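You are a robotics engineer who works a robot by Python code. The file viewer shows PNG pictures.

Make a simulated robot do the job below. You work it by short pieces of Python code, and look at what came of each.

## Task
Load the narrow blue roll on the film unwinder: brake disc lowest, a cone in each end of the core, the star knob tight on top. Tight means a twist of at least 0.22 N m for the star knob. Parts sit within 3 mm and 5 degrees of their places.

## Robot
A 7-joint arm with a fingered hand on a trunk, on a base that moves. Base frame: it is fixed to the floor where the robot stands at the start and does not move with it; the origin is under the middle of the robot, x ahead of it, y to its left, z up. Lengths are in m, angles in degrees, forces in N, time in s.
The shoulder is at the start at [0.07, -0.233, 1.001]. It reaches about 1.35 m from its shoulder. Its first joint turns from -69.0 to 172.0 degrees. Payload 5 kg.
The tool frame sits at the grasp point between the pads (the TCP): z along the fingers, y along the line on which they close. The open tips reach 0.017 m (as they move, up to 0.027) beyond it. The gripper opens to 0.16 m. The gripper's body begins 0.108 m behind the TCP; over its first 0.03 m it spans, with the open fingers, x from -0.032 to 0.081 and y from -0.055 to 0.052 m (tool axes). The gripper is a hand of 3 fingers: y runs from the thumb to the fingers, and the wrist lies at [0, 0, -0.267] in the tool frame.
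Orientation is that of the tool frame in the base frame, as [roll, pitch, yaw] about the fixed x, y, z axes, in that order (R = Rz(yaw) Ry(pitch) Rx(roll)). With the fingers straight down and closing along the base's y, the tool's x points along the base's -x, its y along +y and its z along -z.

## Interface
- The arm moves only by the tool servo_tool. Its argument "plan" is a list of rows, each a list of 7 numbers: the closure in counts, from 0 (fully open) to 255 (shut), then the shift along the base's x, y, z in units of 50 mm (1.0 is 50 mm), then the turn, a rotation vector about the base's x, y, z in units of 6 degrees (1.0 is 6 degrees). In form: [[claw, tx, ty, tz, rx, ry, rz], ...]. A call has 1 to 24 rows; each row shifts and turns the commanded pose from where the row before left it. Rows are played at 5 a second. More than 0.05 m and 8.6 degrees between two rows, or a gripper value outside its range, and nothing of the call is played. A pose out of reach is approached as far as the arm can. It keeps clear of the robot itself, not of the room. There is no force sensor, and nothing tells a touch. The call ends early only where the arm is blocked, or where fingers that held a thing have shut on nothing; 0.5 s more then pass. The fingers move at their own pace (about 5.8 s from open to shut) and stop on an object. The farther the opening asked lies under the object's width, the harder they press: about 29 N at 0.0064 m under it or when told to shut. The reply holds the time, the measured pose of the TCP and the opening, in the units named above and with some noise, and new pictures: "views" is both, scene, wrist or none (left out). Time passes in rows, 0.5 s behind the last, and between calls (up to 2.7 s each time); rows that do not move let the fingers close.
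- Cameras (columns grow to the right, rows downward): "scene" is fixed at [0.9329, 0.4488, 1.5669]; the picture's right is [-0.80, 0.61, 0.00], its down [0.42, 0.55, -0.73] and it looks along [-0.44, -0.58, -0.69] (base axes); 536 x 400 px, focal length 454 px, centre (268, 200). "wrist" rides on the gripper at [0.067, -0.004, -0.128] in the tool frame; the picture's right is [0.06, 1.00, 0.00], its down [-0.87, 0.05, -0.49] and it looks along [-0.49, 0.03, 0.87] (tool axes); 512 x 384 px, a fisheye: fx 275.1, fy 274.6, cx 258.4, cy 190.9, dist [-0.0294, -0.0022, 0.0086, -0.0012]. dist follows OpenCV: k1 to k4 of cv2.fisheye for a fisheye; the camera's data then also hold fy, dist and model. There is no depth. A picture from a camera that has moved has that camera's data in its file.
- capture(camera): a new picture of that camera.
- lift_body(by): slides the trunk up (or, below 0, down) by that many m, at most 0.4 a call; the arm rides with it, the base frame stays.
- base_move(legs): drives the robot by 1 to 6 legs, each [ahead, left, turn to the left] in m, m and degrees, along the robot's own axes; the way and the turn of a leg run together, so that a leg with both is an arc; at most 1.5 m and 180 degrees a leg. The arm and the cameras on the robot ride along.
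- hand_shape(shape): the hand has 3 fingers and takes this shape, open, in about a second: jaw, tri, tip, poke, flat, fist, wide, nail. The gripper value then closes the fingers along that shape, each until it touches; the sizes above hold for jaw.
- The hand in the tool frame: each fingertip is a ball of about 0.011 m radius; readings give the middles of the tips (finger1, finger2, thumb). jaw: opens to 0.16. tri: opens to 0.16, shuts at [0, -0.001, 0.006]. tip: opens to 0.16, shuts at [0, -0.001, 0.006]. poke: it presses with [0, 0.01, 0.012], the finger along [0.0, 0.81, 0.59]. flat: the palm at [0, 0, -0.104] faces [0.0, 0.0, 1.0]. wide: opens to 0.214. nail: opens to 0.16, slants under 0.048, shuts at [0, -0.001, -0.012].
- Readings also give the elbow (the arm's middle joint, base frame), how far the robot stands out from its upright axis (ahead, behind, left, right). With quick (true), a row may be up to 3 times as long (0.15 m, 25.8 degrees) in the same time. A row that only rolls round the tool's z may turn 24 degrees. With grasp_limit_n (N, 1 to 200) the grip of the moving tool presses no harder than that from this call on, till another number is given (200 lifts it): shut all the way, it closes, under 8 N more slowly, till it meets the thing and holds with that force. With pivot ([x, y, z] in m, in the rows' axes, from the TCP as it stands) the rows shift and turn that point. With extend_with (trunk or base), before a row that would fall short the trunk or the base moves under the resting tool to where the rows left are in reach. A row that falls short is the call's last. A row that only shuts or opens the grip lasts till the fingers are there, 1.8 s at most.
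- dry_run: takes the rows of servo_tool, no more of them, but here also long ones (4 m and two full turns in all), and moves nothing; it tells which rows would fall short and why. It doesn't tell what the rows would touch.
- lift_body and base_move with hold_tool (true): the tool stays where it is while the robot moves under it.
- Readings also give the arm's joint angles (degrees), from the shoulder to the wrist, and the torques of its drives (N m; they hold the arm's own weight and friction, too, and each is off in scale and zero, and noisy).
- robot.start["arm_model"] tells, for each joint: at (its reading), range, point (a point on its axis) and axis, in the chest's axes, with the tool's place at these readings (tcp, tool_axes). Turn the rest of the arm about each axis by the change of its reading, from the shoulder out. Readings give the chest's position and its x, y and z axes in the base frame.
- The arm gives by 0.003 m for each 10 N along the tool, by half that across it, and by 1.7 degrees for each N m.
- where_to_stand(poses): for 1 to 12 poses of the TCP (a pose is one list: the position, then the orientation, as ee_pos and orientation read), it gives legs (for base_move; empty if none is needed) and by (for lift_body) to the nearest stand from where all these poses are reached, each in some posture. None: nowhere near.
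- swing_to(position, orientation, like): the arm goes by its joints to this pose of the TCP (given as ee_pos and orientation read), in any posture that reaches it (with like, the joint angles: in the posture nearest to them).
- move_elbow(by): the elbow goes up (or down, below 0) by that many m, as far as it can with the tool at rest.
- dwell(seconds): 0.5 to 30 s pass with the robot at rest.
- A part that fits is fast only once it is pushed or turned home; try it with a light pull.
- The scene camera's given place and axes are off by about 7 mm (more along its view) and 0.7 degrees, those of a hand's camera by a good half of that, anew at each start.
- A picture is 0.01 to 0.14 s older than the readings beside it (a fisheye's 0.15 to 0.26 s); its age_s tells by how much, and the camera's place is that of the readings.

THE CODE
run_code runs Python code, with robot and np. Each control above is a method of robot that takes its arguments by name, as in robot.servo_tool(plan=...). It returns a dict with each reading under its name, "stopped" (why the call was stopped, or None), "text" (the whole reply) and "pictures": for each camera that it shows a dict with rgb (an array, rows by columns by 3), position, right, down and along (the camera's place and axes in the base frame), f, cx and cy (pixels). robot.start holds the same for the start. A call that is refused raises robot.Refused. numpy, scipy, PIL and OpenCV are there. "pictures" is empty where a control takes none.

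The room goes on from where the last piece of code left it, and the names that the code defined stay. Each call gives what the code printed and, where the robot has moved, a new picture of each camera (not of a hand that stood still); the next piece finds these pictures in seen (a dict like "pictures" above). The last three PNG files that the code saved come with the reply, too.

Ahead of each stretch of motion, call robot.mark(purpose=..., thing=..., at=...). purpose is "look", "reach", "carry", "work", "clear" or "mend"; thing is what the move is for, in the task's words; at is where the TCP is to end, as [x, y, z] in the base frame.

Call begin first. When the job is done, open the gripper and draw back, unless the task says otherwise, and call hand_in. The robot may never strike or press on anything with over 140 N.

Request:
begin()

```text
The code runs in /workdir/runs/start0.
clock: 0.0
ee_pos: [0.5685, -0.7743, 1.1395]
orientation: [180.0, -0.1, 180.0]
grip_width: 0.1599
shape: jaw
fingertips: [[0.015, 0.0898, 0.0068], [-0.0147, 0.0898, 0.0068], [-0.0009, -0.0913, 0.0047]]
joint angles: [-8.8, 146.1, -10.4, 76.6, -83.8, 58.6, -10.7]
joint torques: [25.81, 37.82, 12.03, -16.15, 0.18, 0.2, 0.45]
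elbow: [0.1754, -0.5514, 1.4523]
trunk travel left (down, up): [-0.391, 0.549]
robot x, y, heading: [0.0002, -0.0, -0.3]
stands out: [0.641, 0.28, 0.28, 0.881]
chest position: [0.0026, -0.0046, 0.9996]
chest axes: [[1.0, 0.0, -0.0027], [0.0, 1.0, 0.0055], [0.0027, -0.0055, 1.0]]
at 0 s; pictures: scene, wrist
```

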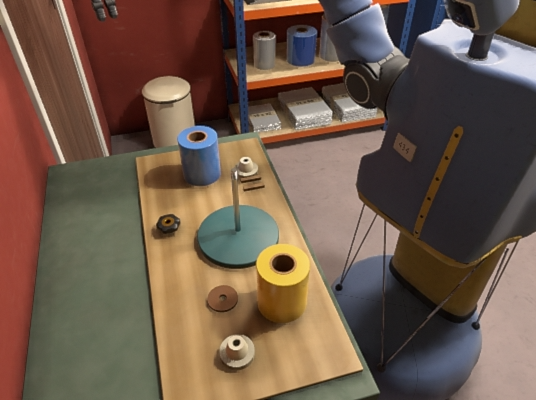

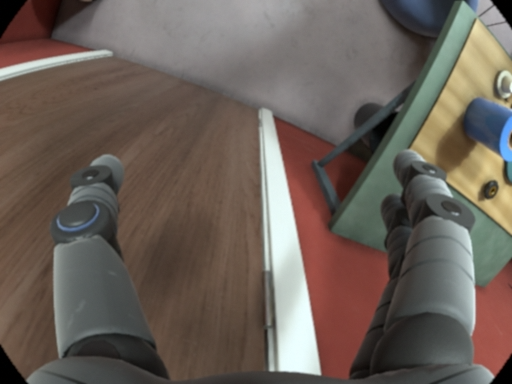

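```python
from PIL import Image
import cv2
print({k:v for k,v in robot.start.items() if k not in('pictures','text')})
for k,p in robot.start['pictures'].items():
    print(k,{a:b for a,b in p.items() if a!='rgb'})
ims=[robot.capture(camera='scene')['pictures']['scene']['rgb'].astype(float) for i in range(8)]
S0=np.mean(ims,0).astype(np.uint8)
def crop(im,x0,y0,x1,y1,s,name):
    Image.fromarray(im[y0:y1,x0:x1]).resize(((x1-x0)*s,(y1-y0)*s),Image.BICUBIC).save(name)
crop(S0,140,110,310,280,6,'a.png')
crop(S0,180,230,330,380,6,'b.png')
crop(S0,0,0,536,400,2,'c.png')
```

```text
{'stopped': None, 'clock': 0.0, 'ee_pos': [0.5685, -0.7743, 1.1395], 'orientation': [180.0, -0.1, 180.0], 'grip_width': 0.1599, 'shape': 'jaw', 'fingertips': [[0.015, 0.0898, 0.0068], [-0.0147, 0.0898, 0.0068], [-0.0009, -0.0913, 0.0047]], 'joint angles': [-8.8, 146.1, -10.4, 76.6, -83.8, 58.6, -10.7], 'joint torques': [25.81, 37.82, 12.03, -16.15, 0.18, 0.2, 0.45], 'elbow': [0.1754, -0.5514, 1.4523], 'trunk travel left (down, up)': [-0.391, 0.549], 'robot x, y, heading': [0.0002, -0.0, -0.3], 'stands out': [0.641, 0.28, 0.28, 0.881], 'chest position': [0.0026, -0.0046, 0.9996], 'chest axes': [[1.0, 0.0, -0.0027], [0.0, 1.0, 0.0055], [0.0027, -0.0055, 1.0]], 'arm_model': {'at': [-8.77, 146.1, -10.44, 76.61, -83.81, 58.61, -10.7], 'range': [[-66.0, 170.0], [-23.0, 147.0], [-147.0, 147.0], [2.0, 144.0], [-84.0, 84.0], [-115.0, 115.0], [-172.0, 172.0]], 'point': [[0.0673, -0.1398, 0.0015], [0.0673, -0.2277, 0.002], [0.0883, -0.3209, 0.1407], [0.1733, -0.5441, 0.4553], [0.5767, -0.6801, 0.4668], [0.562, -0.7596, 0.4184], [0.5622, -0.7602, 0.3634]], 'axis': [[0.0, -1.0, 0.0055], [-0.9887, 0.0008, 0.1499], [0.1244, -0.5532, 0.8237], [0.2614, 0.8191, 0.5107], [-0.1005, -0.5031, 0.8584], [0.9826, -0.1858,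 0.0062], [0.0044, -0.0102, -0.9999]], 'slides': [False, False, False, False, False, False, False], 'tcp': [0.5631, -0.7623, 0.1517], 'tool_axes': [[-1.0, 0.0001, -0.0044], [0.0001, 0.9999, -0.0102], [0.0044, -0.0102, -0.9999]]}}
scene {'position': array([0.9329, 0.4488, 1.5669]), 'right': array([-0.7951,  0.6065,  0.    ]), 'down': array([ 0.4174,  0.5472, -0.7255]), 'along': array([-0.44  , -0.5768, -0.6883]), 'f': 454.1, 'cx': 268.0, 'cy': 200.0, 'age_s': 0.097}
wrist {'position': array([ 0.5031, -0.7796,  1.2666]), 'right': array([-0.0627,  0.9981,  0.0016]), 'down': array([0.8693, 0.0538, 0.4914]), 'along': array([ 0.4903,  0.0322, -0.871 ]), 'f': 275.1, 'cx': 258.4, 'cy': 190.9, 'fy': 274.6, 'dist': array([-0.0294, -0.0022,  0.0086, -0.0012]), 'model': 'fisheye', 'age_s': 0.203}
at 0 s; pictures: a.png, b.png, c.png
```

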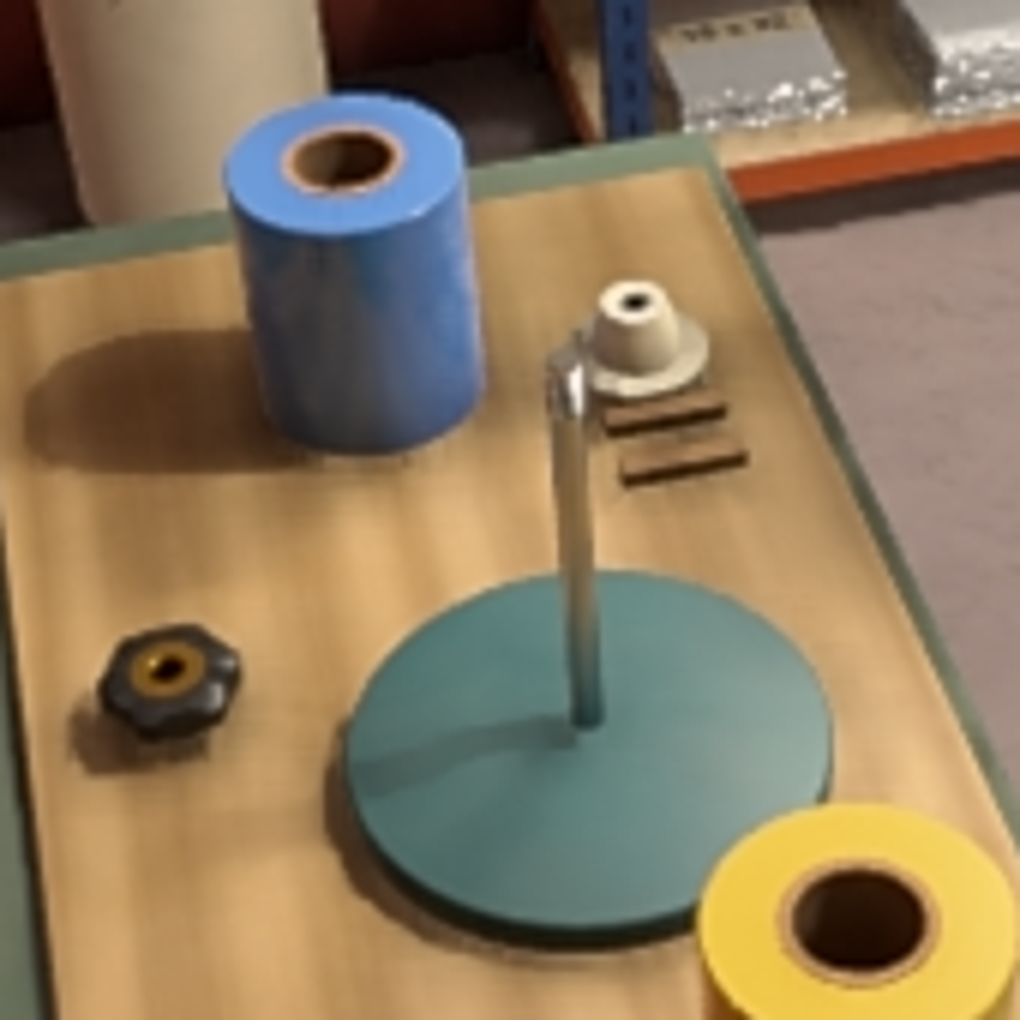

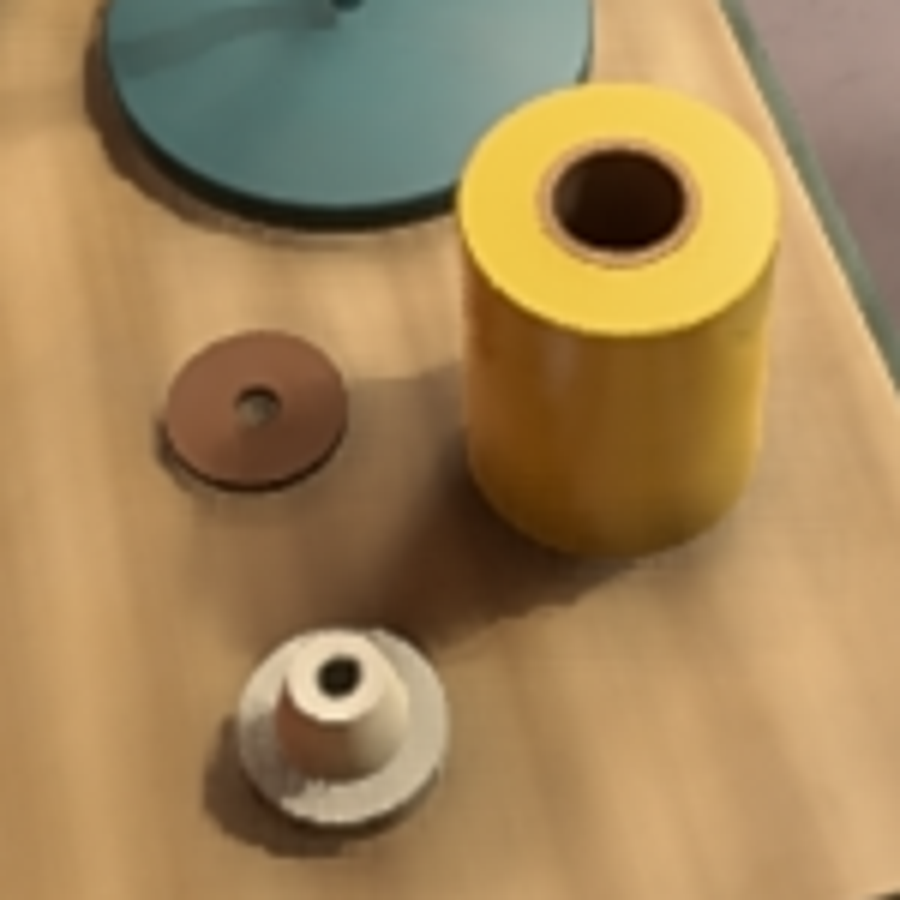

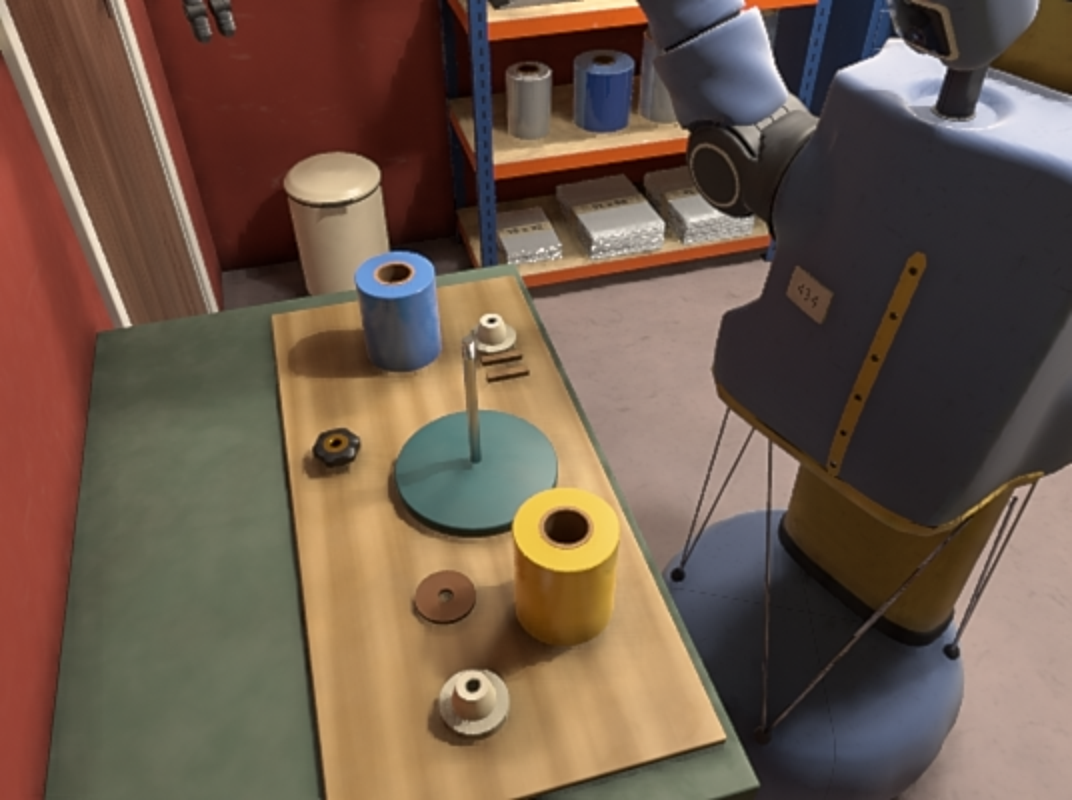

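```python
from scipy.spatial.transform import Rotation as Rot
from scipy.optimize import least_squares
def avg(cam,n=6):
    rs=[robot.capture(camera=cam) for i in range(n)]
    ps=[r['pictures'][cam] for r in rs]
    p=dict(ps[-1]); p['rgb']=np.mean([q['rgb'].astype(float) for q in ps],0).round().astype(np.uint8)
    for k in('position','right','down','along'): p[k]=np.mean([q[k] for q in ps],0)
    p['r']=rs[-1]
    return p
def axes(p): return np.array([p['right'],p['down'],p['along']],float)
def ray(p,u,v):
    if p.get('model')=='fisheye':
        K=np.array([[p['f'],0,p['cx']],[0,p['fy'],p['cy']],[0,0,1]])
        x,y=cv2.fisheye.undistortPoints(np.array([[[u,v]]],float),K,np.array(p['dist'],float))[0,0]
    else: x,y=(u-p['cx'])/p['f'],(v-p['cy'])/p['f']
    d=np.array([x,y,1])@axes(p); return d/np.linalg.norm(d)
def proj(p,P):
    c=(np.atleast_2d(P)-p['position'])@axes(p).T
    if p.get('model')=='fisheye':
        r=np.hypot(c[:,0],c[:,1]); t=np.arctan2(r,c[:,2]); k=p['dist']
        td=t*(1+k[0]*t**2+k[1]*t**4+k[2]*t**6+k[3]*t**8)
        return np.c_[p['cx']+p['f']*td*c[:,0]/r,p['cy']+p['fy']*td*c[:,1]/r]
    return np.c_[p['cx']+p['f']*c[:,0]/c[:,2],p['cy']+p['f']*c[:,1]/c[:,2]]
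def onz(p,u,v,z):
    d=ray(p,u,v); return p['position']+d*(z-p['position'][2])/d[2]
def tri(obs):
    A=np.zeros((3,3));b=np.zeros(3)
    for p,u,v in obs:
        d=ray(p,u,v);M=np.eye(3)-np.outer(d,d);A+=M;b+=M@p['position']
    X=np.linalg.solve(A,b)
    return X,[np.round(proj(p,X)[0]-[u,v],1) for p,u,v in obs]
np.set_printoptions(precision=4,suppress=True)
SC=avg('scene',10);W0=avg('wrist',8)
print(W0['r'].keys(), W0['r']['text'])
crop(W0['rgb'],412,40,512,220,6,'a.png')
crop(SC['rgb'],220,145,280,205,16,'b.png')
crop(SC['rgb'],195,275,265,375,10,'c.png')
```

```text
dict_keys(['stopped', 'text', 'taken', 'pictures']) taken
at 0 s; pictures: a.png, b.png, c.png
```

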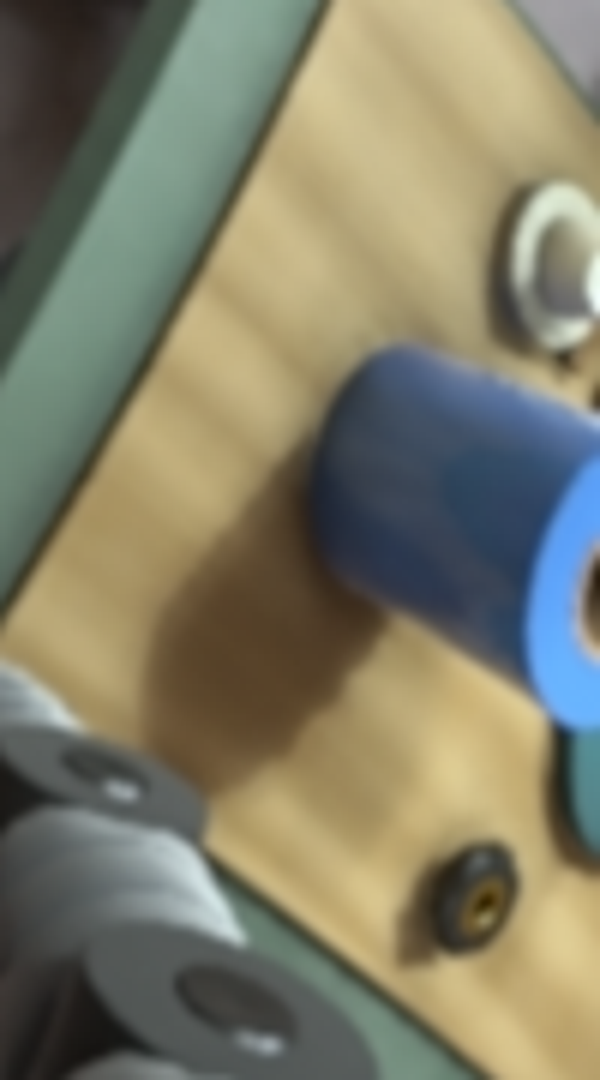

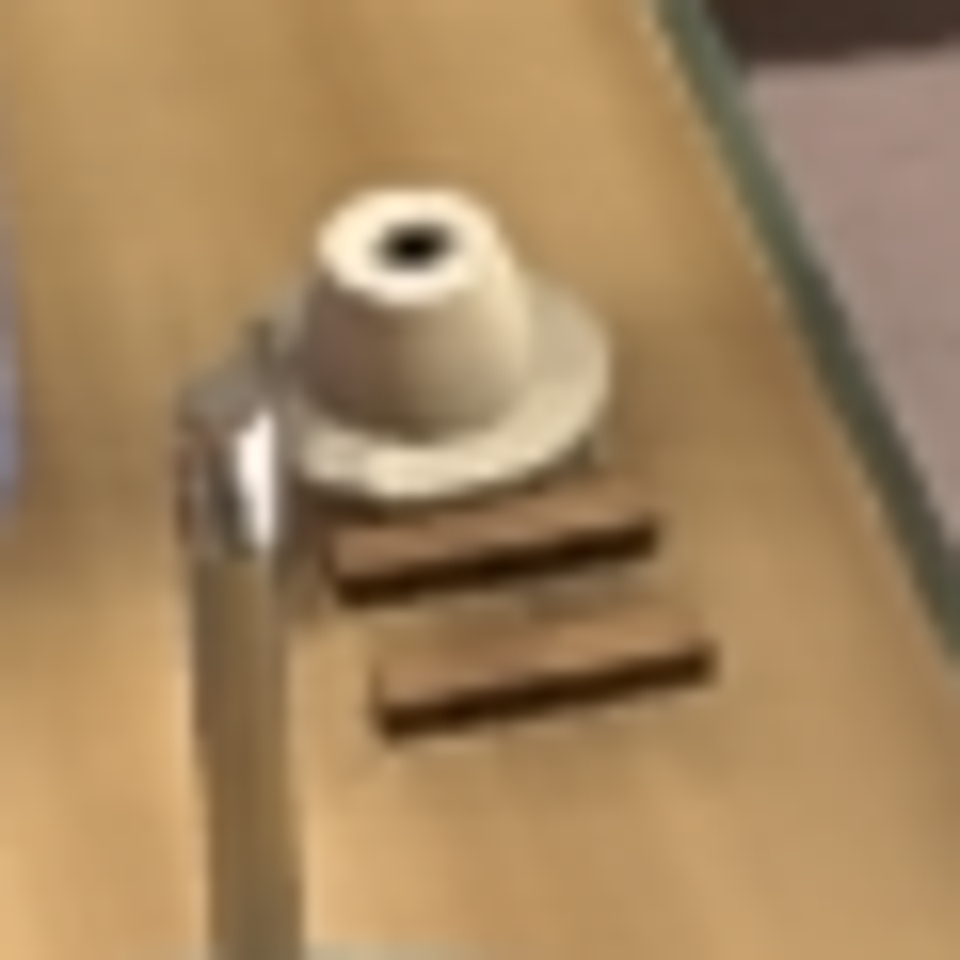

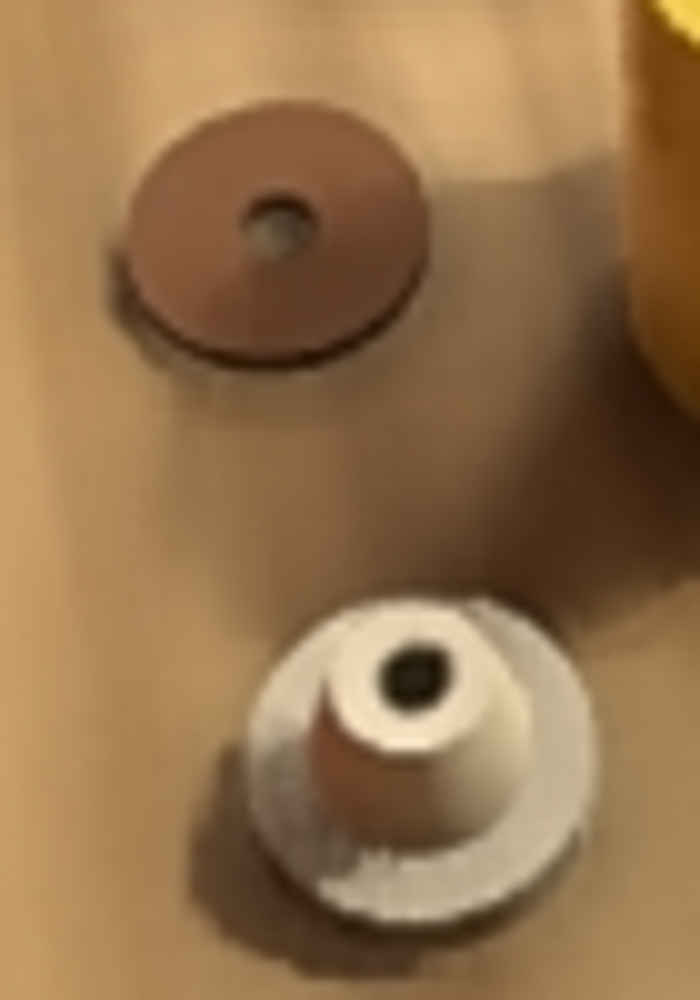

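```python
print('knob',tri([(SC,140+168/6,110+667/6),(W0,412+485/6,40+908/6)]))
print('cone1 flange',tri([(SC,220+435/16,145+380/16),(W0,412+557/6,40+265/6)]))
print('board corner',tri([(SC,136,157.5),(W0,412-3/6,40+640/6)]))
print('table corner',tri([(SC,48.5,166),(W0,333,231)]))
for z in (0.74,0.76,0.78):
    print(z)
    for n,(u,v) in dict(corner1=(136,157.5),corner2=(257.5,138),corner3=(362,370),spindle=(140+588/6,110+720/6),disc=(223,298),cone2=(237.3,351),cone1=(247.2,168.8),baseL=(140+345/6,110+760/6),baseR=(140+833/6,110+735/6),blue=(140+372/6,110+385/6),yellow=(180+612/6,230+430/6),rail=(251,178),rail2=(254,186)).items():
        print('  ',n,onz(SC,u,v,z))
```

```text
knob (array([ 0.6954, -0.2172,  0.865 ]), [array([-0.5,  0.2]), array([ 0.3, -0.4])])
cone1 flange (array([ 0.451 , -0.2716,  0.8504]), [array([-1. ,  0.7]), array([ 0.7, -1. ])])
board corner (array([ 0.6374, -0.4899,  0.841 ]), [array([ 2.4, -0.3]), array([-1.5,  2.7])])
table corner (array([ 0.8322, -0.6051,  0.8333]), [array([0.1, 0.1]), array([-0. ,  0.1])])
0.74
   corner1 [ 0.6024 -0.6232  0.74  ]
   corner2 [ 0.2613 -0.4852  0.74  ]
   corner3 [0.5467 0.2365 0.74  ]
   spindle [ 0.5287 -0.2034  0.74  ]
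   disc [ 0.6675 -0.059   0.74  ]
   cone2 [0.7128 0.0611 0.74  ]
   cone1 [ 0.3731 -0.3829  0.74  ]
   baseL [ 0.6197 -0.2451  0.74  ]
   baseR [ 0.4536 -0.1356  0.74  ]
   blue [ 0.4879 -0.4408  0.74  ]
   yellow [0.5722 0.0254 0.74  ]
   rail [ 0.3879 -0.3437  0.74  ]
   rail2 [ 0.401  -0.3116  0.74  ]
0.76
   corner1 [ 0.6104 -0.5973  0.76  ]
   corner2 [ 0.2775 -0.4626  0.76  ]
   corner3 [0.556  0.2417 0.76  ]
   spindle [ 0.5385 -0.1877  0.76  ]
   disc [ 0.674  -0.0467  0.76  ]
   cone2 [0.7181 0.0705 0.76  ]
   cone1 [ 0.3866 -0.3628  0.76  ]
   baseL [ 0.6273 -0.2283  0.76  ]
   baseR [ 0.4652 -0.1215  0.76  ]
   blue [ 0.4987 -0.4193  0.76  ]
   yellow [0.581  0.0357 0.76  ]
   rail [ 0.4011 -0.3246  0.76  ]
   rail2 [ 0.4139 -0.2932  0.76  ]
0.78
   corner1 [ 0.6184 -0.5714  0.78  ]
   corner2 [ 0.2938 -0.44    0.78  ]
   corner3 [0.5654 0.2468 0.78  ]
   spindle [ 0.5482 -0.1719  0.78  ]
   disc [ 0.6804 -0.0344  0.78  ]
   cone2 [0.7234 0.0798 0.78  ]
   cone1 [ 0.4001 -0.3427  0.78  ]
   baseL [ 0.6349 -0.2116  0.78  ]
   baseR [ 0.4767 -0.1074  0.78  ]
   blue [ 0.5094 -0.3978  0.78  ]
   yellow [0.5897 0.0459 0.78  ]
   rail [ 0.4143 -0.3054  0.78  ]
   rail2 [ 0.4267 -0.2748  0.78  ]
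at 0 s; pictures: none, as the robot has not moved
```

```python
ZB=0.838
def circ(p,pts,z):
    P=np.array([onz(p,u,v,z)[:2] for u,v in pts])
    r=least_squares(lambda c:np.hypot(*(P-c[:2]).T)-c[2],[*P.mean(0),0.03])
    return r.x,np.abs(r.fun).max()
A=lambda L:[(140+x/6,110+y/6) for x,y in L]
B=lambda L:[(180+x/6,230+y/6) for x,y in L]
C=lambda L:[(195+x/10,275+y/10) for x,y in L]
D=lambda L:[(220+x/16,145+y/16) for x,y in L]
for n,(u,v) in dict(corner1=(136,157.5),corner2=(257.5,138),corner3=(362,370),t2=(258,132),t3=(379,395)).items(): print(n,onz(SC,u,v,ZB))
print('base',circ(SC,A([(345,760),(833,735),(590,570),(570,928),(420,625),(770,630),(400,870)]),ZB+.012), onz(SC,*A([(588,718)])[0],ZB+.012))
print('disc',circ(SC,C([(128,240),(430,225),(280,100),(275,355),(170,140),(385,315)]),ZB+.006),circ(SC,C([(242,228),(320,226),(280,192),(280,262)]),ZB+.006))
for h in (.005,.01,.015,.02): print('cone2 flange',h,circ(SC,C([(248,760),(598,760),(420,922),(500,605),(300,645),(550,875)]),ZB+h), circ(SC,C([(310,750),(530,750),(420,850),(345,825),(500,820)]),ZB+h))
for h in (.035,.04,.045,.05,.055): print('cone2 top',h,circ(SC,C([(328,680),(495,675),(412,752),(412,600)]),ZB+h),circ(SC,C([(378,680),(452,677),(415,643),(415,714)]),ZB+h))
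for h in (.01,.015): print('cone1 flange',h,circ(SC,D([(610,370),(400,498),(540,280),(300,470),(560,450)]),ZB+h))
for h in (.04,.045,.05): print('cone1 top',h,onz(SC,*D([(413,243)])[0],ZB+h))
print('blue bottom',circ(SC,A([(265,410),(300,445),(360,455),(430,440),(485,385)]),ZB))
for h in (.11,.12,.13): print('blue top',h,circ(SC,A([(225,175),(467,150),(350,92),(340,235),(270,115),(420,215)]),ZB+h),circ(SC,A([(293,165),(395,155),(345,130),(343,188)]),ZB+h))
print('yel bottom',circ(SC,B([(470,470),(530,535),(610,557),(700,530),(755,460)]),ZB))
for h in (.11,.12,.13): print('yel top',h,circ(SC,B([(457,210),(780,205),(620,83),(615,335)]),ZB+h))
for h in (.16,.17,.18,.19,.2): print('spindle top',h,onz(SC,*D([(228,385)])[0],ZB+h))
for x,y in [(330,540),(345,578),(655,518),(635,478),(372,665),(385,708),(712,645),(690,603)]: print('rail',onz(SC,*D([(x,y)])[0],ZB+.008))
print('knob',circ(SC,A([(98,690),(243,668),(195,624),(125,635),(140,728),(210,715)]),.862))
```

```text
corner1 [ 0.6416 -0.4962  0.838 ]
corner2 [ 0.3409 -0.3745  0.838 ]
corner3 [0.5925 0.2617 0.838 ]
t2 [ 0.323  -0.3963  0.838 ]
t3 [0.6011 0.3077 0.838 ]
base (array([ 0.5875, -0.1095,  0.0857]), np.float64(0.001447237999798734)) [ 0.5819 -0.1175  0.85  ]
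disc (array([0.7003, 0.0036, 0.0287]), np.float64(0.0005876811891587612)) (array([0.7004, 0.0044, 0.0076]), np.float64(0.00025434243821997795))
cone2 flange 0.005 (array([0.7393, 0.1086, 0.0305]), np.float64(0.0007360762847735333)) (array([0.7391, 0.1072, 0.019 ]), np.float64(0.0004189041582111294))
cone2 flange 0.01 (array([0.7406, 0.1109, 0.0303]), np.float64(0.0007309921825870945)) (array([0.7404, 0.1096, 0.0188]), np.float64(0.00041601077375799655))
cone2 flange 0.015 (array([0.742 , 0.1133, 0.03  ]), np.float64(0.0007259080803992367)) (array([0.7417, 0.1119, 0.0187]), np.float64(0.0004131173893719489))
cone2 flange 0.02 (array([0.7433, 0.1156, 0.0298]), np.float64(0.0007208239782408969)) (array([0.7431, 0.1143, 0.0186]), np.float64(0.00041022400493099034))
cone2 top 0.035 (array([0.741 , 0.1097, 0.0139]), np.float64(2.9826108367034254e-05)) (array([0.7409, 0.1105, 0.0063]), np.float64(0.00015353089495494764))
cone2 top 0.04 (array([0.7424, 0.1122, 0.0138]), np.float64(2.9611191886005916e-05)) (array([0.7423, 0.113 , 0.0063]), np.float64(0.00015242460501296504))
cone2 top 0.045 (array([0.7438, 0.1146, 0.0137]), np.float64(2.93962754023009e-05)) (array([0.7437, 0.1154, 0.0062]), np.float64(0.00015131831507229562))
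cone2 top 0.05 (array([0.7452, 0.117 , 0.0136]), np.float64(2.91813589188665e-05)) (array([0.7451, 0.1179, 0.0062]), np.float64(0.0001502120251344729))
cone2 top 0.055 (array([0.7466, 0.1195, 0.0135]), np.float64(2.896644243642263e-05)) (array([0.7465, 0.1203, 0.0061]), np.float64(0.00014910573518848828))
cone1 flange 0.01 (array([ 0.447 , -0.2773,  0.0293]), np.float64(0.0005256645453673506))
cone1 flange 0.015 (array([ 0.4504, -0.2722,  0.0291]), np.float64(0.0005220085114695794))
cone1 top 0.04 [ 0.4502 -0.2729  0.878 ]
cone1 top 0.045 [ 0.4537 -0.2676  0.883 ]
cone1 top 0.05 [ 0.4572 -0.2624  0.888 ]
blue bottom (array([ 0.5389, -0.3377,  0.0466]), np.float64(0.000903839255029612))
blue top 0.11 (array([ 0.5377, -0.3377,  0.0467]), np.float64(0.0006573646170456929)) (array([ 0.5377, -0.34  ,  0.0194]), np.float64(0.00023317933954720982))
blue top 0.12 (array([ 0.5441, -0.3249,  0.0459]), np.float64(0.0006467431175220251)) (array([ 0.5441, -0.3272,  0.0191]), np.float64(0.00022941169883108903))
blue top 0.13 (array([ 0.5505, -0.3122,  0.0452]), np.float64(0.0006361216177378573)) (array([ 0.5505, -0.3145,  0.0188]), np.float64(0.0002256440581332765))
yel bottom (array([0.6145, 0.0736, 0.0467]), np.float64(0.0004237098260028646))
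yel top 0.11 (array([0.6138, 0.0733, 0.0461]), np.float64(0.0003293875685023151))
yel top 0.12 (array([0.6189, 0.0794, 0.0453]), np.float64(0.00032406542328384386))
yel top 0.13 (array([0.6241, 0.0854, 0.0446]), np.float64(0.00031874327805885005))
spindle top 0.16 [ 0.5684 -0.1382  0.998 ]
spindle top 0.17 [ 0.5748 -0.1278  1.008 ]
spindle top 0.18 [ 0.5812 -0.1175  1.018 ]
spindle top 0.19 [ 0.5876 -0.1072  1.028 ]
spindle top 0.2 [ 0.594  -0.0969  1.038 ]
rail [ 0.4794 -0.2552  0.846 ]
rail [ 0.4826 -0.2466  0.846 ]
rail [ 0.4372 -0.2294  0.846 ]
rail [ 0.434  -0.2388  0.846 ]
rail [ 0.4907 -0.228   0.846 ]
rail [ 0.4947 -0.219   0.846 ]
rail [ 0.4478 -0.2009  0.846 ]
rail [ 0.4447 -0.2105  0.846 ]
knob (array([ 0.6947, -0.2163,  0.0263]), np.float64(0.0010871195727111052))
at 0 s; pictures: none, as the robot has not moved
```

```python
last=robot.start
def Rof(o): return Rot.from_euler('xyz',o,degrees=True)
RD=Rof([180,0,180])
def Rz(a): return Rot.from_euler('z',a,degrees=True)
def down(yaw): return Rz(yaw)*RD
def cnt(w): return float(np.clip(255*(1-w/0.16),0,255))
cmdP=np.array(last['ee_pos']);cmdR=Rof(last['orientation']);cmdC=0.
def mkrows(wps,P=None,R=None,step=0.035,ang=7.0):
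    P=cmdP.copy() if P is None else np.array(P);R=cmdR if R is None else R
    rows=[]
    for w in wps:
        p,r,c=w[:3]; st=w[3] if len(w)>3 else step
        p=np.array(p,float); rv=(r*R.inv()).as_rotvec(degrees=True); d=p-P
        n=max(1,int(np.ceil(max(np.linalg.norm(d)/st,np.linalg.norm(rv)/ang)-1e-6)))
        rows+=[[float(c),*map(float,d/n/0.05),*map(float,rv/n/6)] for i in range(n)]
        P,R=p,r
    return rows,P,R
def show(r):
    for k in('stopped','clock','ee_pos','orientation','grip_width','fingertips','joint angles','joint torques','elbow','chest position'): print(k,r.get(k))
LOG=[]
def go(wps,quiet=False,step=0.035,ang=7.0,**kw):
    global cmdP,cmdR,cmdC,last
    rows,P,R=mkrows(wps,step=step,ang=ang)
    for i in range(0,len(rows),24):
        last=robot.servo_tool(plan=rows[i:i+24],views='none',**kw); LOG.append(last)
        if last['stopped']:
            print(last['text']); cmdP=np.array(last['ee_pos']);cmdR=Rof(last['orientation']);cmdC=rows[i][0];return last
    cmdP,cmdR,cmdC=P,R,rows[-1][0]
    if not quiet: show(last)
    print('rows',len(rows),'err mm',(np.array(last['ee_pos'])-cmdP)*1000,'deg',(Rof(last['orientation'])*cmdR.inv()).as_rotvec(degrees=True))
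    return last
def dry(wps,P=None,R=None,step=1,ang=60):
    rows,_,_=mkrows(wps,P,R,step,ang); r=robot.dry_run(plan=rows); print(len(rows),r['text']); return r
V={}
def snap(name,n=6,s=2):
    p=avg('wrist',n); p['ee']=np.array(last['ee_pos']);p['R']=Rof(last['orientation']);p['tips']=np.array(last['fingertips']);V[name]=p
    crop(p['rgb'],0,0,512,384,s,'w.png'); return p
dry([((0.57,-0.33,1.10),down(-12),cnt(.09)),((0.66,-0.06,1.07),down(-28),cnt(.08)),((0.70,0.004,0.86),down(-28),cnt(.08)),((0.70,0.004,1.07),down(-28),cnt(.08)),((0.586,-0.111,1.07),down(-28),cnt(.08)),((0.586,-0.111,0.87),down(-28),cnt(.08))])
```

```text
6 would fall short: row 2, 3, 4, 5 (row 2: joint 2, 5 at its end (1 is at the shoulder); short by 0.12 m and 7.0 degrees; another posture of the arm reaches the last pose; with extend_with the robot looks for a place from which the rows are in reach)
fingertips at the last pose, as now bent (base frame): [[0.615, -0.024, 0.865], [0.641, -0.038, 0.865], [0.542, -0.192, 0.867]]
at 0 s; pictures: scene, wrist
```

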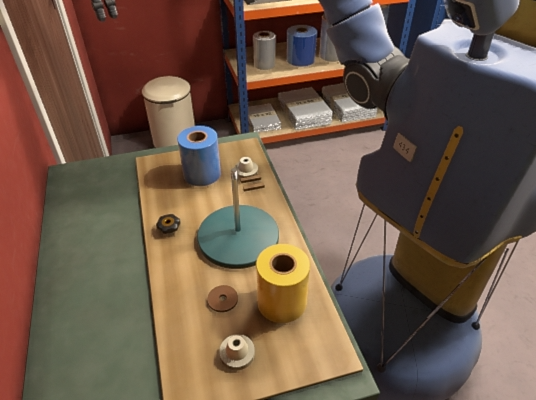

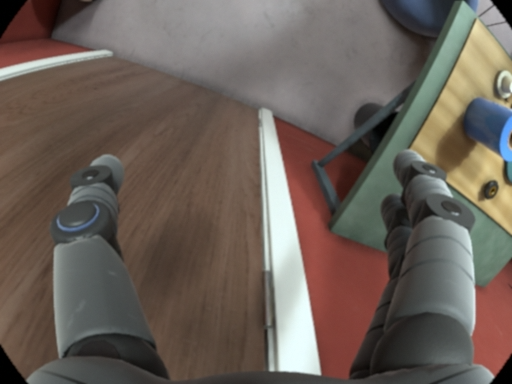

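```python
AM=robot.start['arm_model'];Q0=np.array(AM['at']);LIM=np.array(AM['range']);PT=np.array(AM['point']);AX=np.array(AM['axis']);AX/=np.linalg.norm(AX,axis=1)[:,None]
def rod(a,t):
    K=np.array([[0,-a[2],a[1]],[a[2],0,-a[0]],[-a[1],a[0],0]]);return np.eye(3)+np.sin(t)*K+(1-np.cos(t))*K@K
def fk(q):
    R=np.eye(3);t=np.zeros(3);pts=[]
    for i in range(7):
        pts.append(R@PT[i]+t)
        Ri=rod(AX[i],np.radians(q[i]-Q0[i]));t=t+R@(PT[i]-Ri@PT[i]);R=R@Ri
    return R@np.array(AM['tcp'])+t,R@np.array(AM['tool_axes']).T,np.array(pts)
CH=np.array(robot.start['chest position'])
def ik(p,R,ch,q0,w=0.002):
    mid=LIM.mean(1);h=(LIM[:,1]-LIM[:,0])/2;Rm=R.as_matrix()
    def f(q):
        P,Rq,_=fk(q)
        return np.r_[(P+ch-p),0.3*Rot.from_matrix(Rq@Rm.T).as_rotvec(),w*((q-mid)/h)**4]
    r=least_squares(f,np.clip(q0,LIM[:,0]+.5,LIM[:,1]-.5),bounds=(LIM[:,0],LIM[:,1]),max_nfev=80)
    return r.x,np.linalg.norm(r.fun[:6]),fk(r.x)[2]+ch
for up in (0.2,0.3,0.4):
    print('up',up);q=Q0
    for p,y in [((0.57,-0.33,1.10),-12),((0.7,0.004,1.07),-28),((0.7,0.004,.855),-28),((0.741,0.111,.86),-28),((0.741,0.111,1.07),-28),((0.586,-0.111,1.15),-28),((0.586,-0.111,.87),-28),((0.538,-0.338,.93),-28),((0.695,-0.216,.86),-28)]:
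        q,e,pts=ik(np.array(p),down(y),CH+[0,0,up],q);print(p,np.round(q),round(e,4),np.round(pts[3],2))
```

```text
up 0.2
(0.57, -0.33, 1.1) [-23. 134.  35. 127. -66.  34.  79.] 0.0 [ 0.25 -0.62  1.57]
(0.7, 0.004, 1.07) [-66. 147.  86. 113. -79.  21. 111.] 0.0705 [ 0.52 -0.51  1.4 ]
(0.7, 0.004, 0.855) [-66. 147.  61. 118. -54.   9. 112.] 0.096 [ 0.52 -0.51  1.39]
(0.741, 0.111, 0.86) [-66. 147.  62. 117. -46.   8. 113.] 0.1728 [ 0.52 -0.51  1.39]
(0.741, 0.111, 1.07) [-66. 147.  83. 112. -66.  18. 114.] 0.1451 [ 0.52 -0.51  1.4 ]
(0.586, -0.111, 1.15) [-41. 147.  68. 122. -73.  38. 115.] 0.0001 [ 0.4  -0.51  1.57]
(0.586, -0.111, 0.87) [-66. 147.  63. 128. -67.   8. 120.] 0.0031 [ 0.52 -0.51  1.39]
(0.538, -0.338, 0.93) [-36. 130.  32. 135. -59.  14. 100.] 0.0 [ 0.32 -0.65  1.49]
(0.695, -0.216, 0.86) [-59. 145.  48. 115. -59.  13. 102.] 0.0 [ 0.49 -0.53  1.42]
up 0.3
(0.57, -0.33, 1.1) [-32. 132.  35. 130. -62.  23.  82.] 0.0 [ 0.3  -0.63  1.62]
(0.7, 0.004, 1.07) [-66. 147.  74. 116. -68.  16. 113.] 0.0744 [ 0.52 -0.51  1.49]
(0.7, 0.004, 0.855) [-66. 147.  50. 119. -42.   4. 110.] 0.1302 [ 0.52 -0.51  1.48]
(0.741, 0.111, 0.86) [-66. 147.  53. 118. -37.   4. 111.] 0.2063 [ 0.52 -0.51  1.48]
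(0.741, 0.111, 1.07) [-66. 147.  73. 115. -57.  14. 114.] 0.1512 [ 0.52 -0.51  1.49]
(0.586, -0.111, 1.15) [-48. 147.  65. 126. -68.  28. 119.] 0.0 [ 0.44 -0.51  1.62]
(0.586, -0.111, 0.87) [-66. 147.  49. 128. -52.   0. 116.] 0.0364 [ 0.52 -0.51  1.48]
(0.538, -0.338, 0.93) [-47. 131.  29. 134. -54.   3.  99.] 0.0 [ 0.37 -0.64  1.54]
(0.695, -0.216, 0.86) [-66. 147.  43. 113. -52.   7. 102.] 0.0014 [ 0.52 -0.52  1.48]
up 0.4
(0.57, -0.33, 1.1) [-42. 132.  33. 131. -58.  12.  83.] 0.0 [ 0.35 -0.64  1.67]
(0.7, 0.004, 1.07) [-66. 147.  63. 118. -56.  10. 113.] 0.0921 [ 0.52 -0.51  1.59]
(0.7, 0.004, 0.855) [-66. 147.  40. 120. -31.  -0. 106.] 0.179 [ 0.52 -0.52  1.57]
(0.741, 0.111, 0.86) [-66. 147.  44. 119. -29.   0. 108.] 0.2527 [ 0.52 -0.52  1.58]
(0.741, 0.111, 1.07) [-66. 147.  63. 117. -47.   9. 113.] 0.1701 [ 0.52 -0.51  1.59]
(0.586, -0.111, 1.15) [-58. 147.  65. 128. -68.  17. 120.] 0.0001 [ 0.49 -0.51  1.65]
(0.586, -0.111, 0.87) [-66. 147.  36. 127. -36.  -5. 109.] 0.0853 [ 0.52 -0.52  1.57]
(0.538, -0.338, 0.93) [-58. 134.  26. 130. -46.  -5.  97.] 0.0 [ 0.43 -0.62  1.59]
(0.695, -0.216, 0.86) [-66. 147.  31. 114. -35.   2.  99.] 0.0544 [ 0.52 -0.52  1.57]
at 0 s; pictures: none, as the robot has not moved
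```

```python
rng=np.random.default_rng(0)
def margin(q): return np.min(np.minimum(q-LIM[:,0],LIM[:,1]-q))
def allik(p,R,ch,n=25):
    out=[]
    for i in range(n):
        q,e,pts=ik(np.array(p),R,ch,rng.uniform(LIM[:,0],LIM[:,1]))
        if e<1e-3 and not any(np.abs(q-o[0]).max()<20 for o in out): out.append((q,pts))
    return out
for up in (0,0.15,0.3,0.45):
    print('up',up)
    for p in [(0.57,-0.33,1.10),(0.7,0.004,.855),(0.586,-0.111,1.1)]:
        for q,pts in allik(p,down(-28),CH+[0,0,up],14): print('  ',p,np.round(q),round(margin(q)),np.round(pts[3],2))
```

```text
up 0
   (0.57, -0.33, 1.1) [ 168.   39. -141.  114.  -81.   52.   80.] 2 [ 0.19 -0.57  1.44]
   (0.57, -0.33, 1.1) [ -9. 144.  32. 114. -74.  54.  81.] 3 [ 0.17 -0.54  1.46]
   (0.57, -0.33, 1.1) [167. -23. 137. 115.  56.  58. 128.] 0 [ 0.21 -0.03  1.51]
   (0.7, 0.004, 0.855) [ 130.   17. -119.  107.  -64.   32.  115.] 20 [ 0.5  -0.37  1.34]
   (0.586, -0.111, 1.1) [ 157.   27. -123.  112.  -72.   54.  105.] 12 [ 0.29 -0.45  1.47]
up 0.15
   (0.57, -0.33, 1.1) [-18. 136.  35. 125. -67.  39.  93.] 11 [ 0.23 -0.6   1.54]
   (0.57, -0.33, 1.1) [160. -23. 141. 126.  43.  43. 117.] 0 [ 0.28 -0.03  1.64]
   (0.57, -0.33, 1.1) [ 154.   49. -133.  124.  -78.   37.   92.] 6 [ 0.26 -0.64  1.49]
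   (0.7, 0.004, 0.855) [ 117.   18. -118.  108.  -63.   18.  116.] 21 [ 0.56 -0.37  1.38]
   (0.586, -0.111, 1.1) [-41. 147.  68. 122. -73.  38. 115.] 0 [ 0.4  -0.51  1.52]
   (0.586, -0.111, 1.1) [ 143.   31. -118.  122.  -68.   39.  115.] 16 [ 0.38 -0.49  1.54]
up 0.3
   (0.57, -0.33, 1.1) [148. -21. 145. 131.  37.  26. 113.] 2 [ 0.37 -0.05  1.74]
   (0.57, -0.33, 1.1) [ 138.   55. -129.  130.  -75.   21.   97.] 9 [ 0.32 -0.67  1.55]
   (0.57, -0.33, 1.1) [-32. 132.  35. 130. -62.  23.  98.] 14 [ 0.3  -0.63  1.62]
   (0.7, 0.004, 0.855) [ 102.   18. -118.  105.  -63.    5.  114.] 21 [ 0.61 -0.37  1.4 ]
   (0.586, -0.111, 1.1) [-53. 147.  64. 128. -68.  22. 120.] 0 [ 0.47 -0.51  1.59]
   (0.586, -0.111, 1.1) [ 129.   32. -118.  128.  -65.   23.  120.] 16 [ 0.46 -0.5   1.6 ]
up 0.45
   (0.57, -0.33, 1.1) [ 118.   57. -125.  130.  -72.    4.   97.] 12 [ 0.37 -0.69  1.59]
   (0.57, -0.33, 1.1) [132. -19. 147. 131.  37.   9. 113.] 0 [ 0.49 -0.07  1.79]
   (0.57, -0.33, 1.1) [-47. 132.  32. 130. -55.   7.  99.] 14 [ 0.38 -0.63  1.7 ]
   (0.7, 0.004, 0.855) [  87.   17. -116.   96.  -63.   -6.  107.] 21 [ 0.62 -0.37  1.41]
   (0.586, -0.111, 1.1) [ 114.   32. -119.  127.  -65.    6.  120.] 17 [ 0.53 -0.5   1.64]
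at 0 s; pictures: none, as the robot has not moved
```

```python
NT=np.array([0.93,-0.368,0])
for up,p in ((0.2,(0.55,-0.33,1.10)),(0.2,(0.55,-0.22,1.15)),(0.0,(0.66,-0.03,1.12)),(0.2,(0.66,-0.03,1.12))):
    ch=CH+[0,0,up]
    q,e,pts=ik(np.array(p),down(-28),ch,np.array([140,35,-120,120,-68,35,110.]));print(up,p,np.round(q),e)
    for t in np.linspace(0,1,11):
        P,R,pts=fk(Q0+(q-Q0)*t);print('   ',np.round(P+ch,2),'n',round((P+ch)@NT,2),'z',np.round(R[:,2],2),'elbow',np.round(pts[3]+ch,2))
print(robot.where_to_stand(poses=[[0.7,0.004,0.855,180,0,152],[0.741,0.111,0.86,180,0,152],[0.586,-0.111,1.15,180,0,152],[0.538,-0.338,0.93,180,0,152],[0.447,-0.277,0.86,180,0,152]])['text'])
print('shelf foot',onz(SC,245,145,0),onz(SC,387,132,0),'wall foot',onz(SC,110,150,0),onz(SC,112,135,0),onz(W0,265,110,0),onz(W0,110,55,0))
```

```text
0.2 (0.55, -0.33, 1.1) [ 150.   53. -131.  129.  -77.   32.   95.] 1.7526563909448672e-05
    [ 0.57 -0.77  1.35] n 0.81 z [ 0.   -0.01 -1.  ] elbow [ 0.18 -0.55  1.65]
    [ 0.44 -0.84  1.29] n 0.72 z [ 0.08  0.12 -0.99] elbow [ 0.05 -0.63  1.6 ]
    [ 0.38 -0.86  1.18] n 0.66 z [ 0.14  0.29 -0.95] elbow [-0.03 -0.69  1.51]
    [ 0.37 -0.82  1.07] n 0.65 z [ 0.17  0.46 -0.87] elbow [-0.06 -0.74  1.41]
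    [ 0.42 -0.73  0.98] n 0.66 z [ 0.14  0.59 -0.79] elbow [-0.04 -0.77  1.31]
    [ 0.48 -0.62  0.95] n 0.67 z [ 0.06  0.68 -0.73] elbow [ 0.02 -0.79  1.24]
    [ 0.53 -0.51  0.95] n 0.68 z [-0.04  0.68 -0.73] elbow [ 0.11 -0.79  1.21]
    [ 0.56 -0.41  0.98] n 0.68 z [-0.12  0.6  -0.79] elbow [ 0.19 -0.78  1.23]
    [ 0.57 -0.35  1.01] n 0.66 z [-0.15  0.45 -0.88] elbow [ 0.26 -0.75  1.3 ]
    [ 0.56 -0.32  1.05] n 0.64 z [-0.1   0.24 -0.96] elbow [ 0.29 -0.71  1.4 ]
    [ 0.55 -0.33  1.1 ] n 0.63 z [-0.  0. -1.] elbow [ 0.27 -0.66  1.51]
0.2 (0.55, -0.22, 1.15) [ 149.   43. -123.  128.  -72.   39.  107.] 1.1645575841578849e-05
    [ 0.57 -0.77  1.35] n 0.81 z [ 0.   -0.01 -1.  ] elbow [ 0.18 -0.55  1.65]
    [ 0.45 -0.84  1.28] n 0.73 z [ 0.1   0.15 -0.98] elbow [ 0.06 -0.63  1.6 ]
    [ 0.4  -0.84  1.17] n 0.68 z [ 0.17  0.34 -0.93] elbow [-0.02 -0.7   1.5 ]
    [ 0.41 -0.79  1.07] n 0.67 z [ 0.2   0.52 -0.83] elbow [-0.04 -0.75  1.39]
    [ 0.47 -0.7   1.  ] n 0.69 z [ 0.16  0.66 -0.74] elbow [-0.01 -0.78  1.29]
    [ 0.53 -0.57  0.98] n 0.71 z [ 0.06  0.74 -0.67] elbow [ 0.07 -0.79  1.22]
    [ 0.58 -0.44  1.  ] n 0.7 z [-0.06  0.74 -0.67] elbow [ 0.17 -0.79  1.21]
    [ 0.6  -0.33  1.04] n 0.68 z [-0.15  0.65 -0.74] elbow [ 0.26 -0.76  1.24]
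    [ 0.59 -0.25  1.08] n 0.64 z [-0.18  0.49 -0.85] elbow [ 0.33 -0.72  1.33]
    [ 0.57 -0.21  1.11] n 0.61 z [-0.12  0.26 -0.96] elbow [ 0.35 -0.66  1.45]
    [ 0.55 -0.22  1.15] n 0.59 z [-0.  0. -1.] elbow [ 0.31 -0.59  1.57]
0.0 (0.66, -0.03, 1.12) [ 154.   15. -125.   98.  -69.   58.  102.] 1.4818967687417376e-05
    [ 0.57 -0.77  1.15] n 0.81 z [ 0.   -0.01 -1.  ] elbow [ 0.18 -0.55  1.45]
    [ 0.46 -0.85  1.07] n 0.74 z [ 0.15  0.21 -0.97] elbow [ 0.06 -0.65  1.38]
    [ 0.43 -0.86  0.95] n 0.72 z [ 0.26  0.44 -0.86] elbow [-0.01 -0.73  1.26]
    [ 0.48 -0.8   0.84] n 0.74 z [ 0.3   0.65 -0.7 ] elbow [ 0.   -0.78  1.13]
    [ 0.57 -0.68  0.79] n 0.78 z [ 0.22  0.81 -0.55] elbow [ 0.08 -0.79  1.03]
    [ 0.66 -0.53  0.8 ] n 0.81 z [ 0.07  0.89 -0.46] elbow [ 0.19 -0.78  0.98]
    [ 0.72 -0.37  0.86] n 0.81 z [-0.12  0.87 -0.48] elbow [ 0.32 -0.74  1.01]
    [ 0.74 -0.22  0.94] n 0.77 z [-0.25  0.76 -0.6 ] elbow [ 0.41 -0.67  1.1 ]
    [ 0.72 -0.11  1.01] n 0.71 z [-0.29  0.56 -0.78] elbow [ 0.45 -0.58  1.23]
    [ 0.69 -0.05  1.06] n 0.66 z [-0.19  0.3  -0.94] elbow [ 0.43 -0.47  1.37]
    [ 0.66 -0.03  1.12] n 0.62 z [ 0.  0. -1.] elbow [ 0.33 -0.35  1.49]
0.2 (0.66, -0.03, 1.12) [ 137.   21. -118.  111.  -65.   37.  115.] 5.435274255546144e-06
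    [ 0.57 -0.77  1.35] n 0.81 z [ 0.   -0.01 -1.  ] elbow [ 0.18 -0.55  1.65]
    [ 0.46 -0.85  1.26] n 0.74 z [ 0.11  0.17 -0.98] elbow [ 0.07 -0.65  1.58]
    [ 0.43 -0.86  1.14] n 0.71 z [ 0.19  0.37 -0.91] elbow [ 0.   -0.72  1.47]
    [ 0.46 -0.8   1.02] n 0.72 z [ 0.21  0.56 -0.8 ] elbow [ 0.   -0.77  1.35]
    [ 0.54 -0.68  0.94] n 0.75 z [ 0.16  0.71 -0.69] elbow [ 0.06 -0.79  1.24]
    [ 0.62 -0.54  0.92] n 0.78 z [ 0.05  0.79 -0.62] elbow [ 0.16 -0.79  1.18]
    [ 0.69 -0.38  0.95] n 0.78 z [-0.09  0.78 -0.61] elbow [ 0.28 -0.75  1.17]
    [ 0.71 -0.23  1.  ] n 0.74 z [-0.2   0.69 -0.69] elbow [ 0.39 -0.69  1.23]
    [ 0.7  -0.12  1.05] n 0.69 z [-0.24  0.52 -0.82] elbow [ 0.47 -0.61  1.33]
    [ 0.67 -0.05  1.09] n 0.65 z [-0.16  0.28 -0.95] elbow [ 0.49 -0.51  1.45]
    [ 0.66 -0.03  1.12] n 0.62 z [ 0.  0. -1.] elbow [ 0.45 -0.4   1.58]
legs: []
by: -0.1
shelf foot [-0.2422 -1.3096  0.    ] [-0.9887 -0.9022  0.    ] wall foot [ 0.3938 -1.7353  0.    ] [ 0.3254 -1.8662  0.    ] [ 0.7813 -0.7293  0.    ] [ 0.4948 -1.5086  0.    ]
at 0 s; pictures: scene, wrist
```

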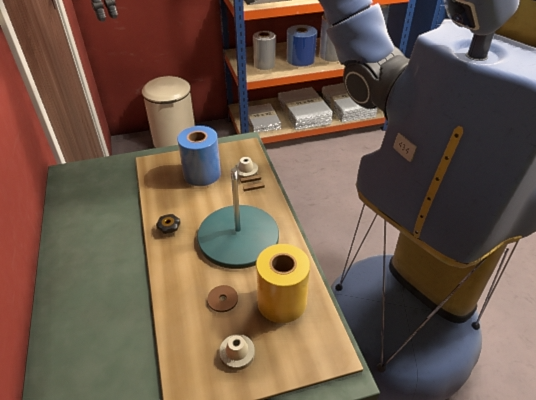

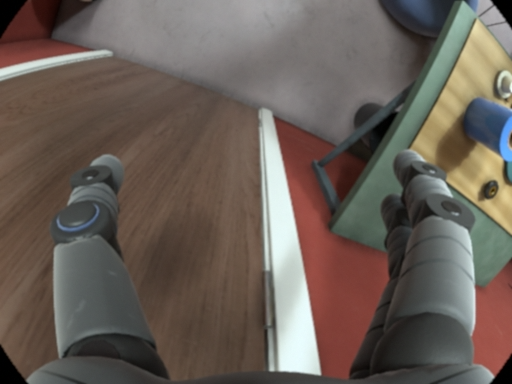

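```python
robot.mark(purpose='reach',thing='brake disc',at=[0.70,0.004,0.856])
last=robot.lift_body(by=0.25);show(last)
q,e,pts=ik(np.array((0.51,-0.32,1.12)),down(-22),CH+[0,0,.25],np.array([140,45,-125,125,-68,30,105.]));print(q,e)
try:
    last=robot.swing_to(position=[0.51,-0.32,1.12],orientation=[180,0,158],like=[float(x) for x in q]);show(last)
except robot.Refused as ex: print('refused',ex)
cmdP=np.array(last['ee_pos']);cmdR=Rof(last['orientation'])
snap('v1');
```

```text
stopped None
clock 3.5
ee_pos [0.5689, -0.7761, 1.3887]
orientation [179.9, -0.1, 180.0]
grip_width 0.1599
fingertips [[0.015, 0.0898, 0.0068], [-0.0147, 0.0898, 0.0068], [-0.0009, -0.0913, 0.0047]]
joint angles [-8.7, 146.0, -10.4, 76.9, -83.7, 58.5, -10.4]
joint torques [25.58, 38.28, 12.63, -17.57, 0.09, 0.31, 0.21]
elbow [0.1741, -0.5544, 1.7027]
chest position [0.0041, -0.0074, 1.2524]
[ 148.5555   55.6413 -128.8507  136.0341  -76.8846   29.804    94.9864] 2.200095940389531e-05
stopped None
clock 16.8
ee_pos [0.5113, -0.3213, 1.1207]
orientation [179.7, 0.1, 157.8]
grip_width 0.16
fingertips [[0.0152, 0.0904, 0.0064], [-0.0154, 0.089, 0.0055], [-0.0009, -0.0913, 0.0047]]
joint angles [148.7, 55.1, -127.9, 136.7, -77.0, 30.0, 96.3]
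joint torques [28.25, -19.82, 16.74, -11.01, 0.15, 0.22, 0.38]
elbow [0.2685, -0.6771, 1.5338]
chest position [0.0035, -0.0065, 1.2514]
at 17 s; pictures: scene, wrist, w.png
```

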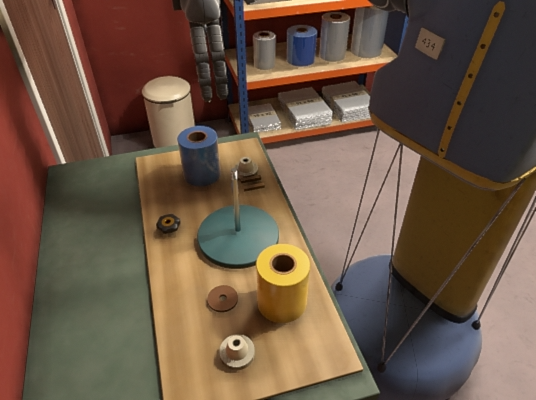

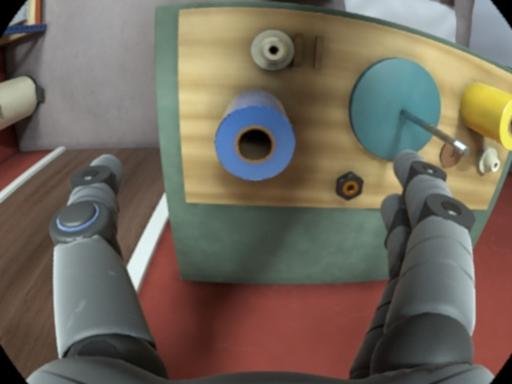

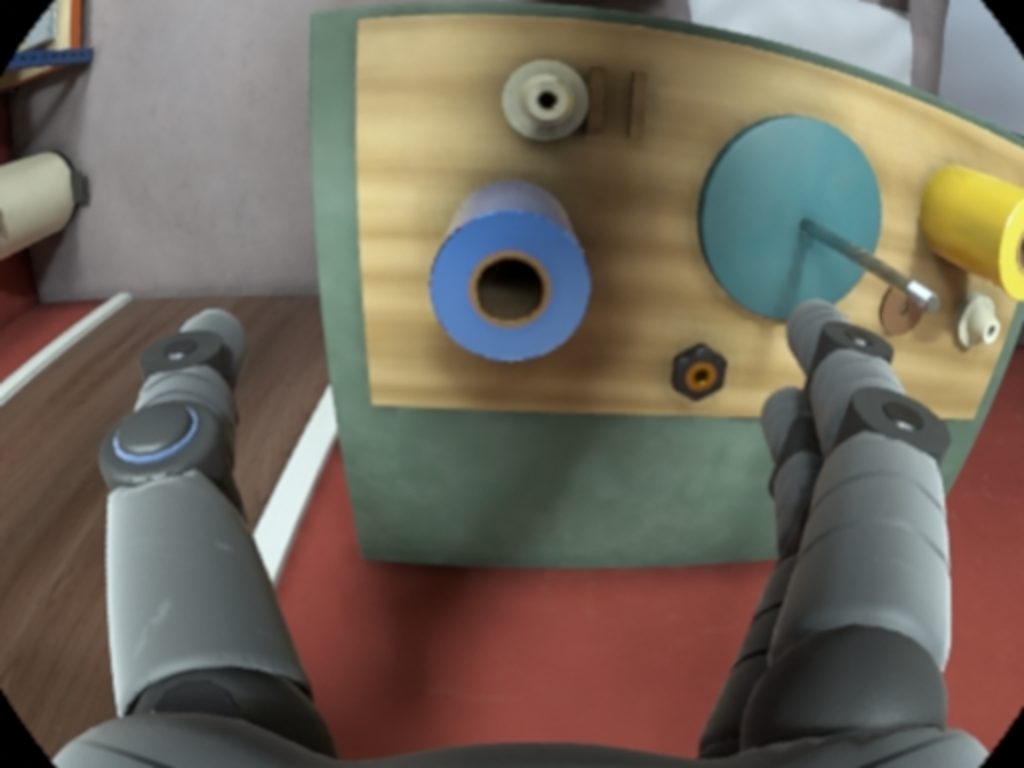

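```python
p=V['v1']
crop(p['rgb'],240,20,340,80,10,'a.png')
crop(p['rgb'],390,95,510,185,9,'b.png')
crop(p['rgb'],325,160,375,210,12,'c.png')
print('knob',tri([(SC,140+168/6,110+667/6),(p,351.5,188.5)]))
print('cone1top',tri([(SC,*D([(413,243)])[0]),(p,273.7,49.7)]))
print('cone2top',tri([(SC,*C([(415,678)])[0]),(p,495,166)]))
print('blue',tri([(SC,*A([(344,160)])[0]),(p,255.3,144.7)]))
print('sp foot',tri([(SC,*A([(588,718)])[0]),(p,404,113)]))
print('sp top',tri([(SC,*D([(228,400)])[0]),(p,466,152)]))
print('corner',tri([(SC,136,157.5),(p,186,203)]),tri([(SC,257.5,138),(p,179,9.5)]))
```

```text
knob (array([ 0.695 , -0.2194,  0.864 ]), [array([-0.7, -0.2]), array([ 0.4, -0.9])])
cone1top (array([ 0.4491, -0.2788,  0.8736]), [array([-1. ,  0.1]), array([ 0.5, -1.7])])
cone2top (array([0.7427, 0.1108, 0.8754]), [array([-0.8,  0. ]), array([ 0.3, -0.6])])
blue (array([ 0.543 , -0.3349,  0.9535]), [array([-1.1, -0.3]), array([ 0.8, -2.1])])
sp foot (array([ 0.5899, -0.1075,  0.8638]), [array([-0.8,  0. ]), array([ 0.4, -0.9])])
sp top (array([ 0.5888, -0.1095,  1.0248]), [array([-1.1,  0. ]), array([ 0.7, -1.7])])
corner (array([ 0.6435, -0.4997,  0.8396]), [array([-1.4, -0.8]), array([ 1. , -2.1])]) (array([ 0.3366, -0.386 ,  0.8289]), [array([-1.2,  0.2]), array([ 0.4, -2. ])])
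at 17 s; pictures: a.png, b.png, c.png
```

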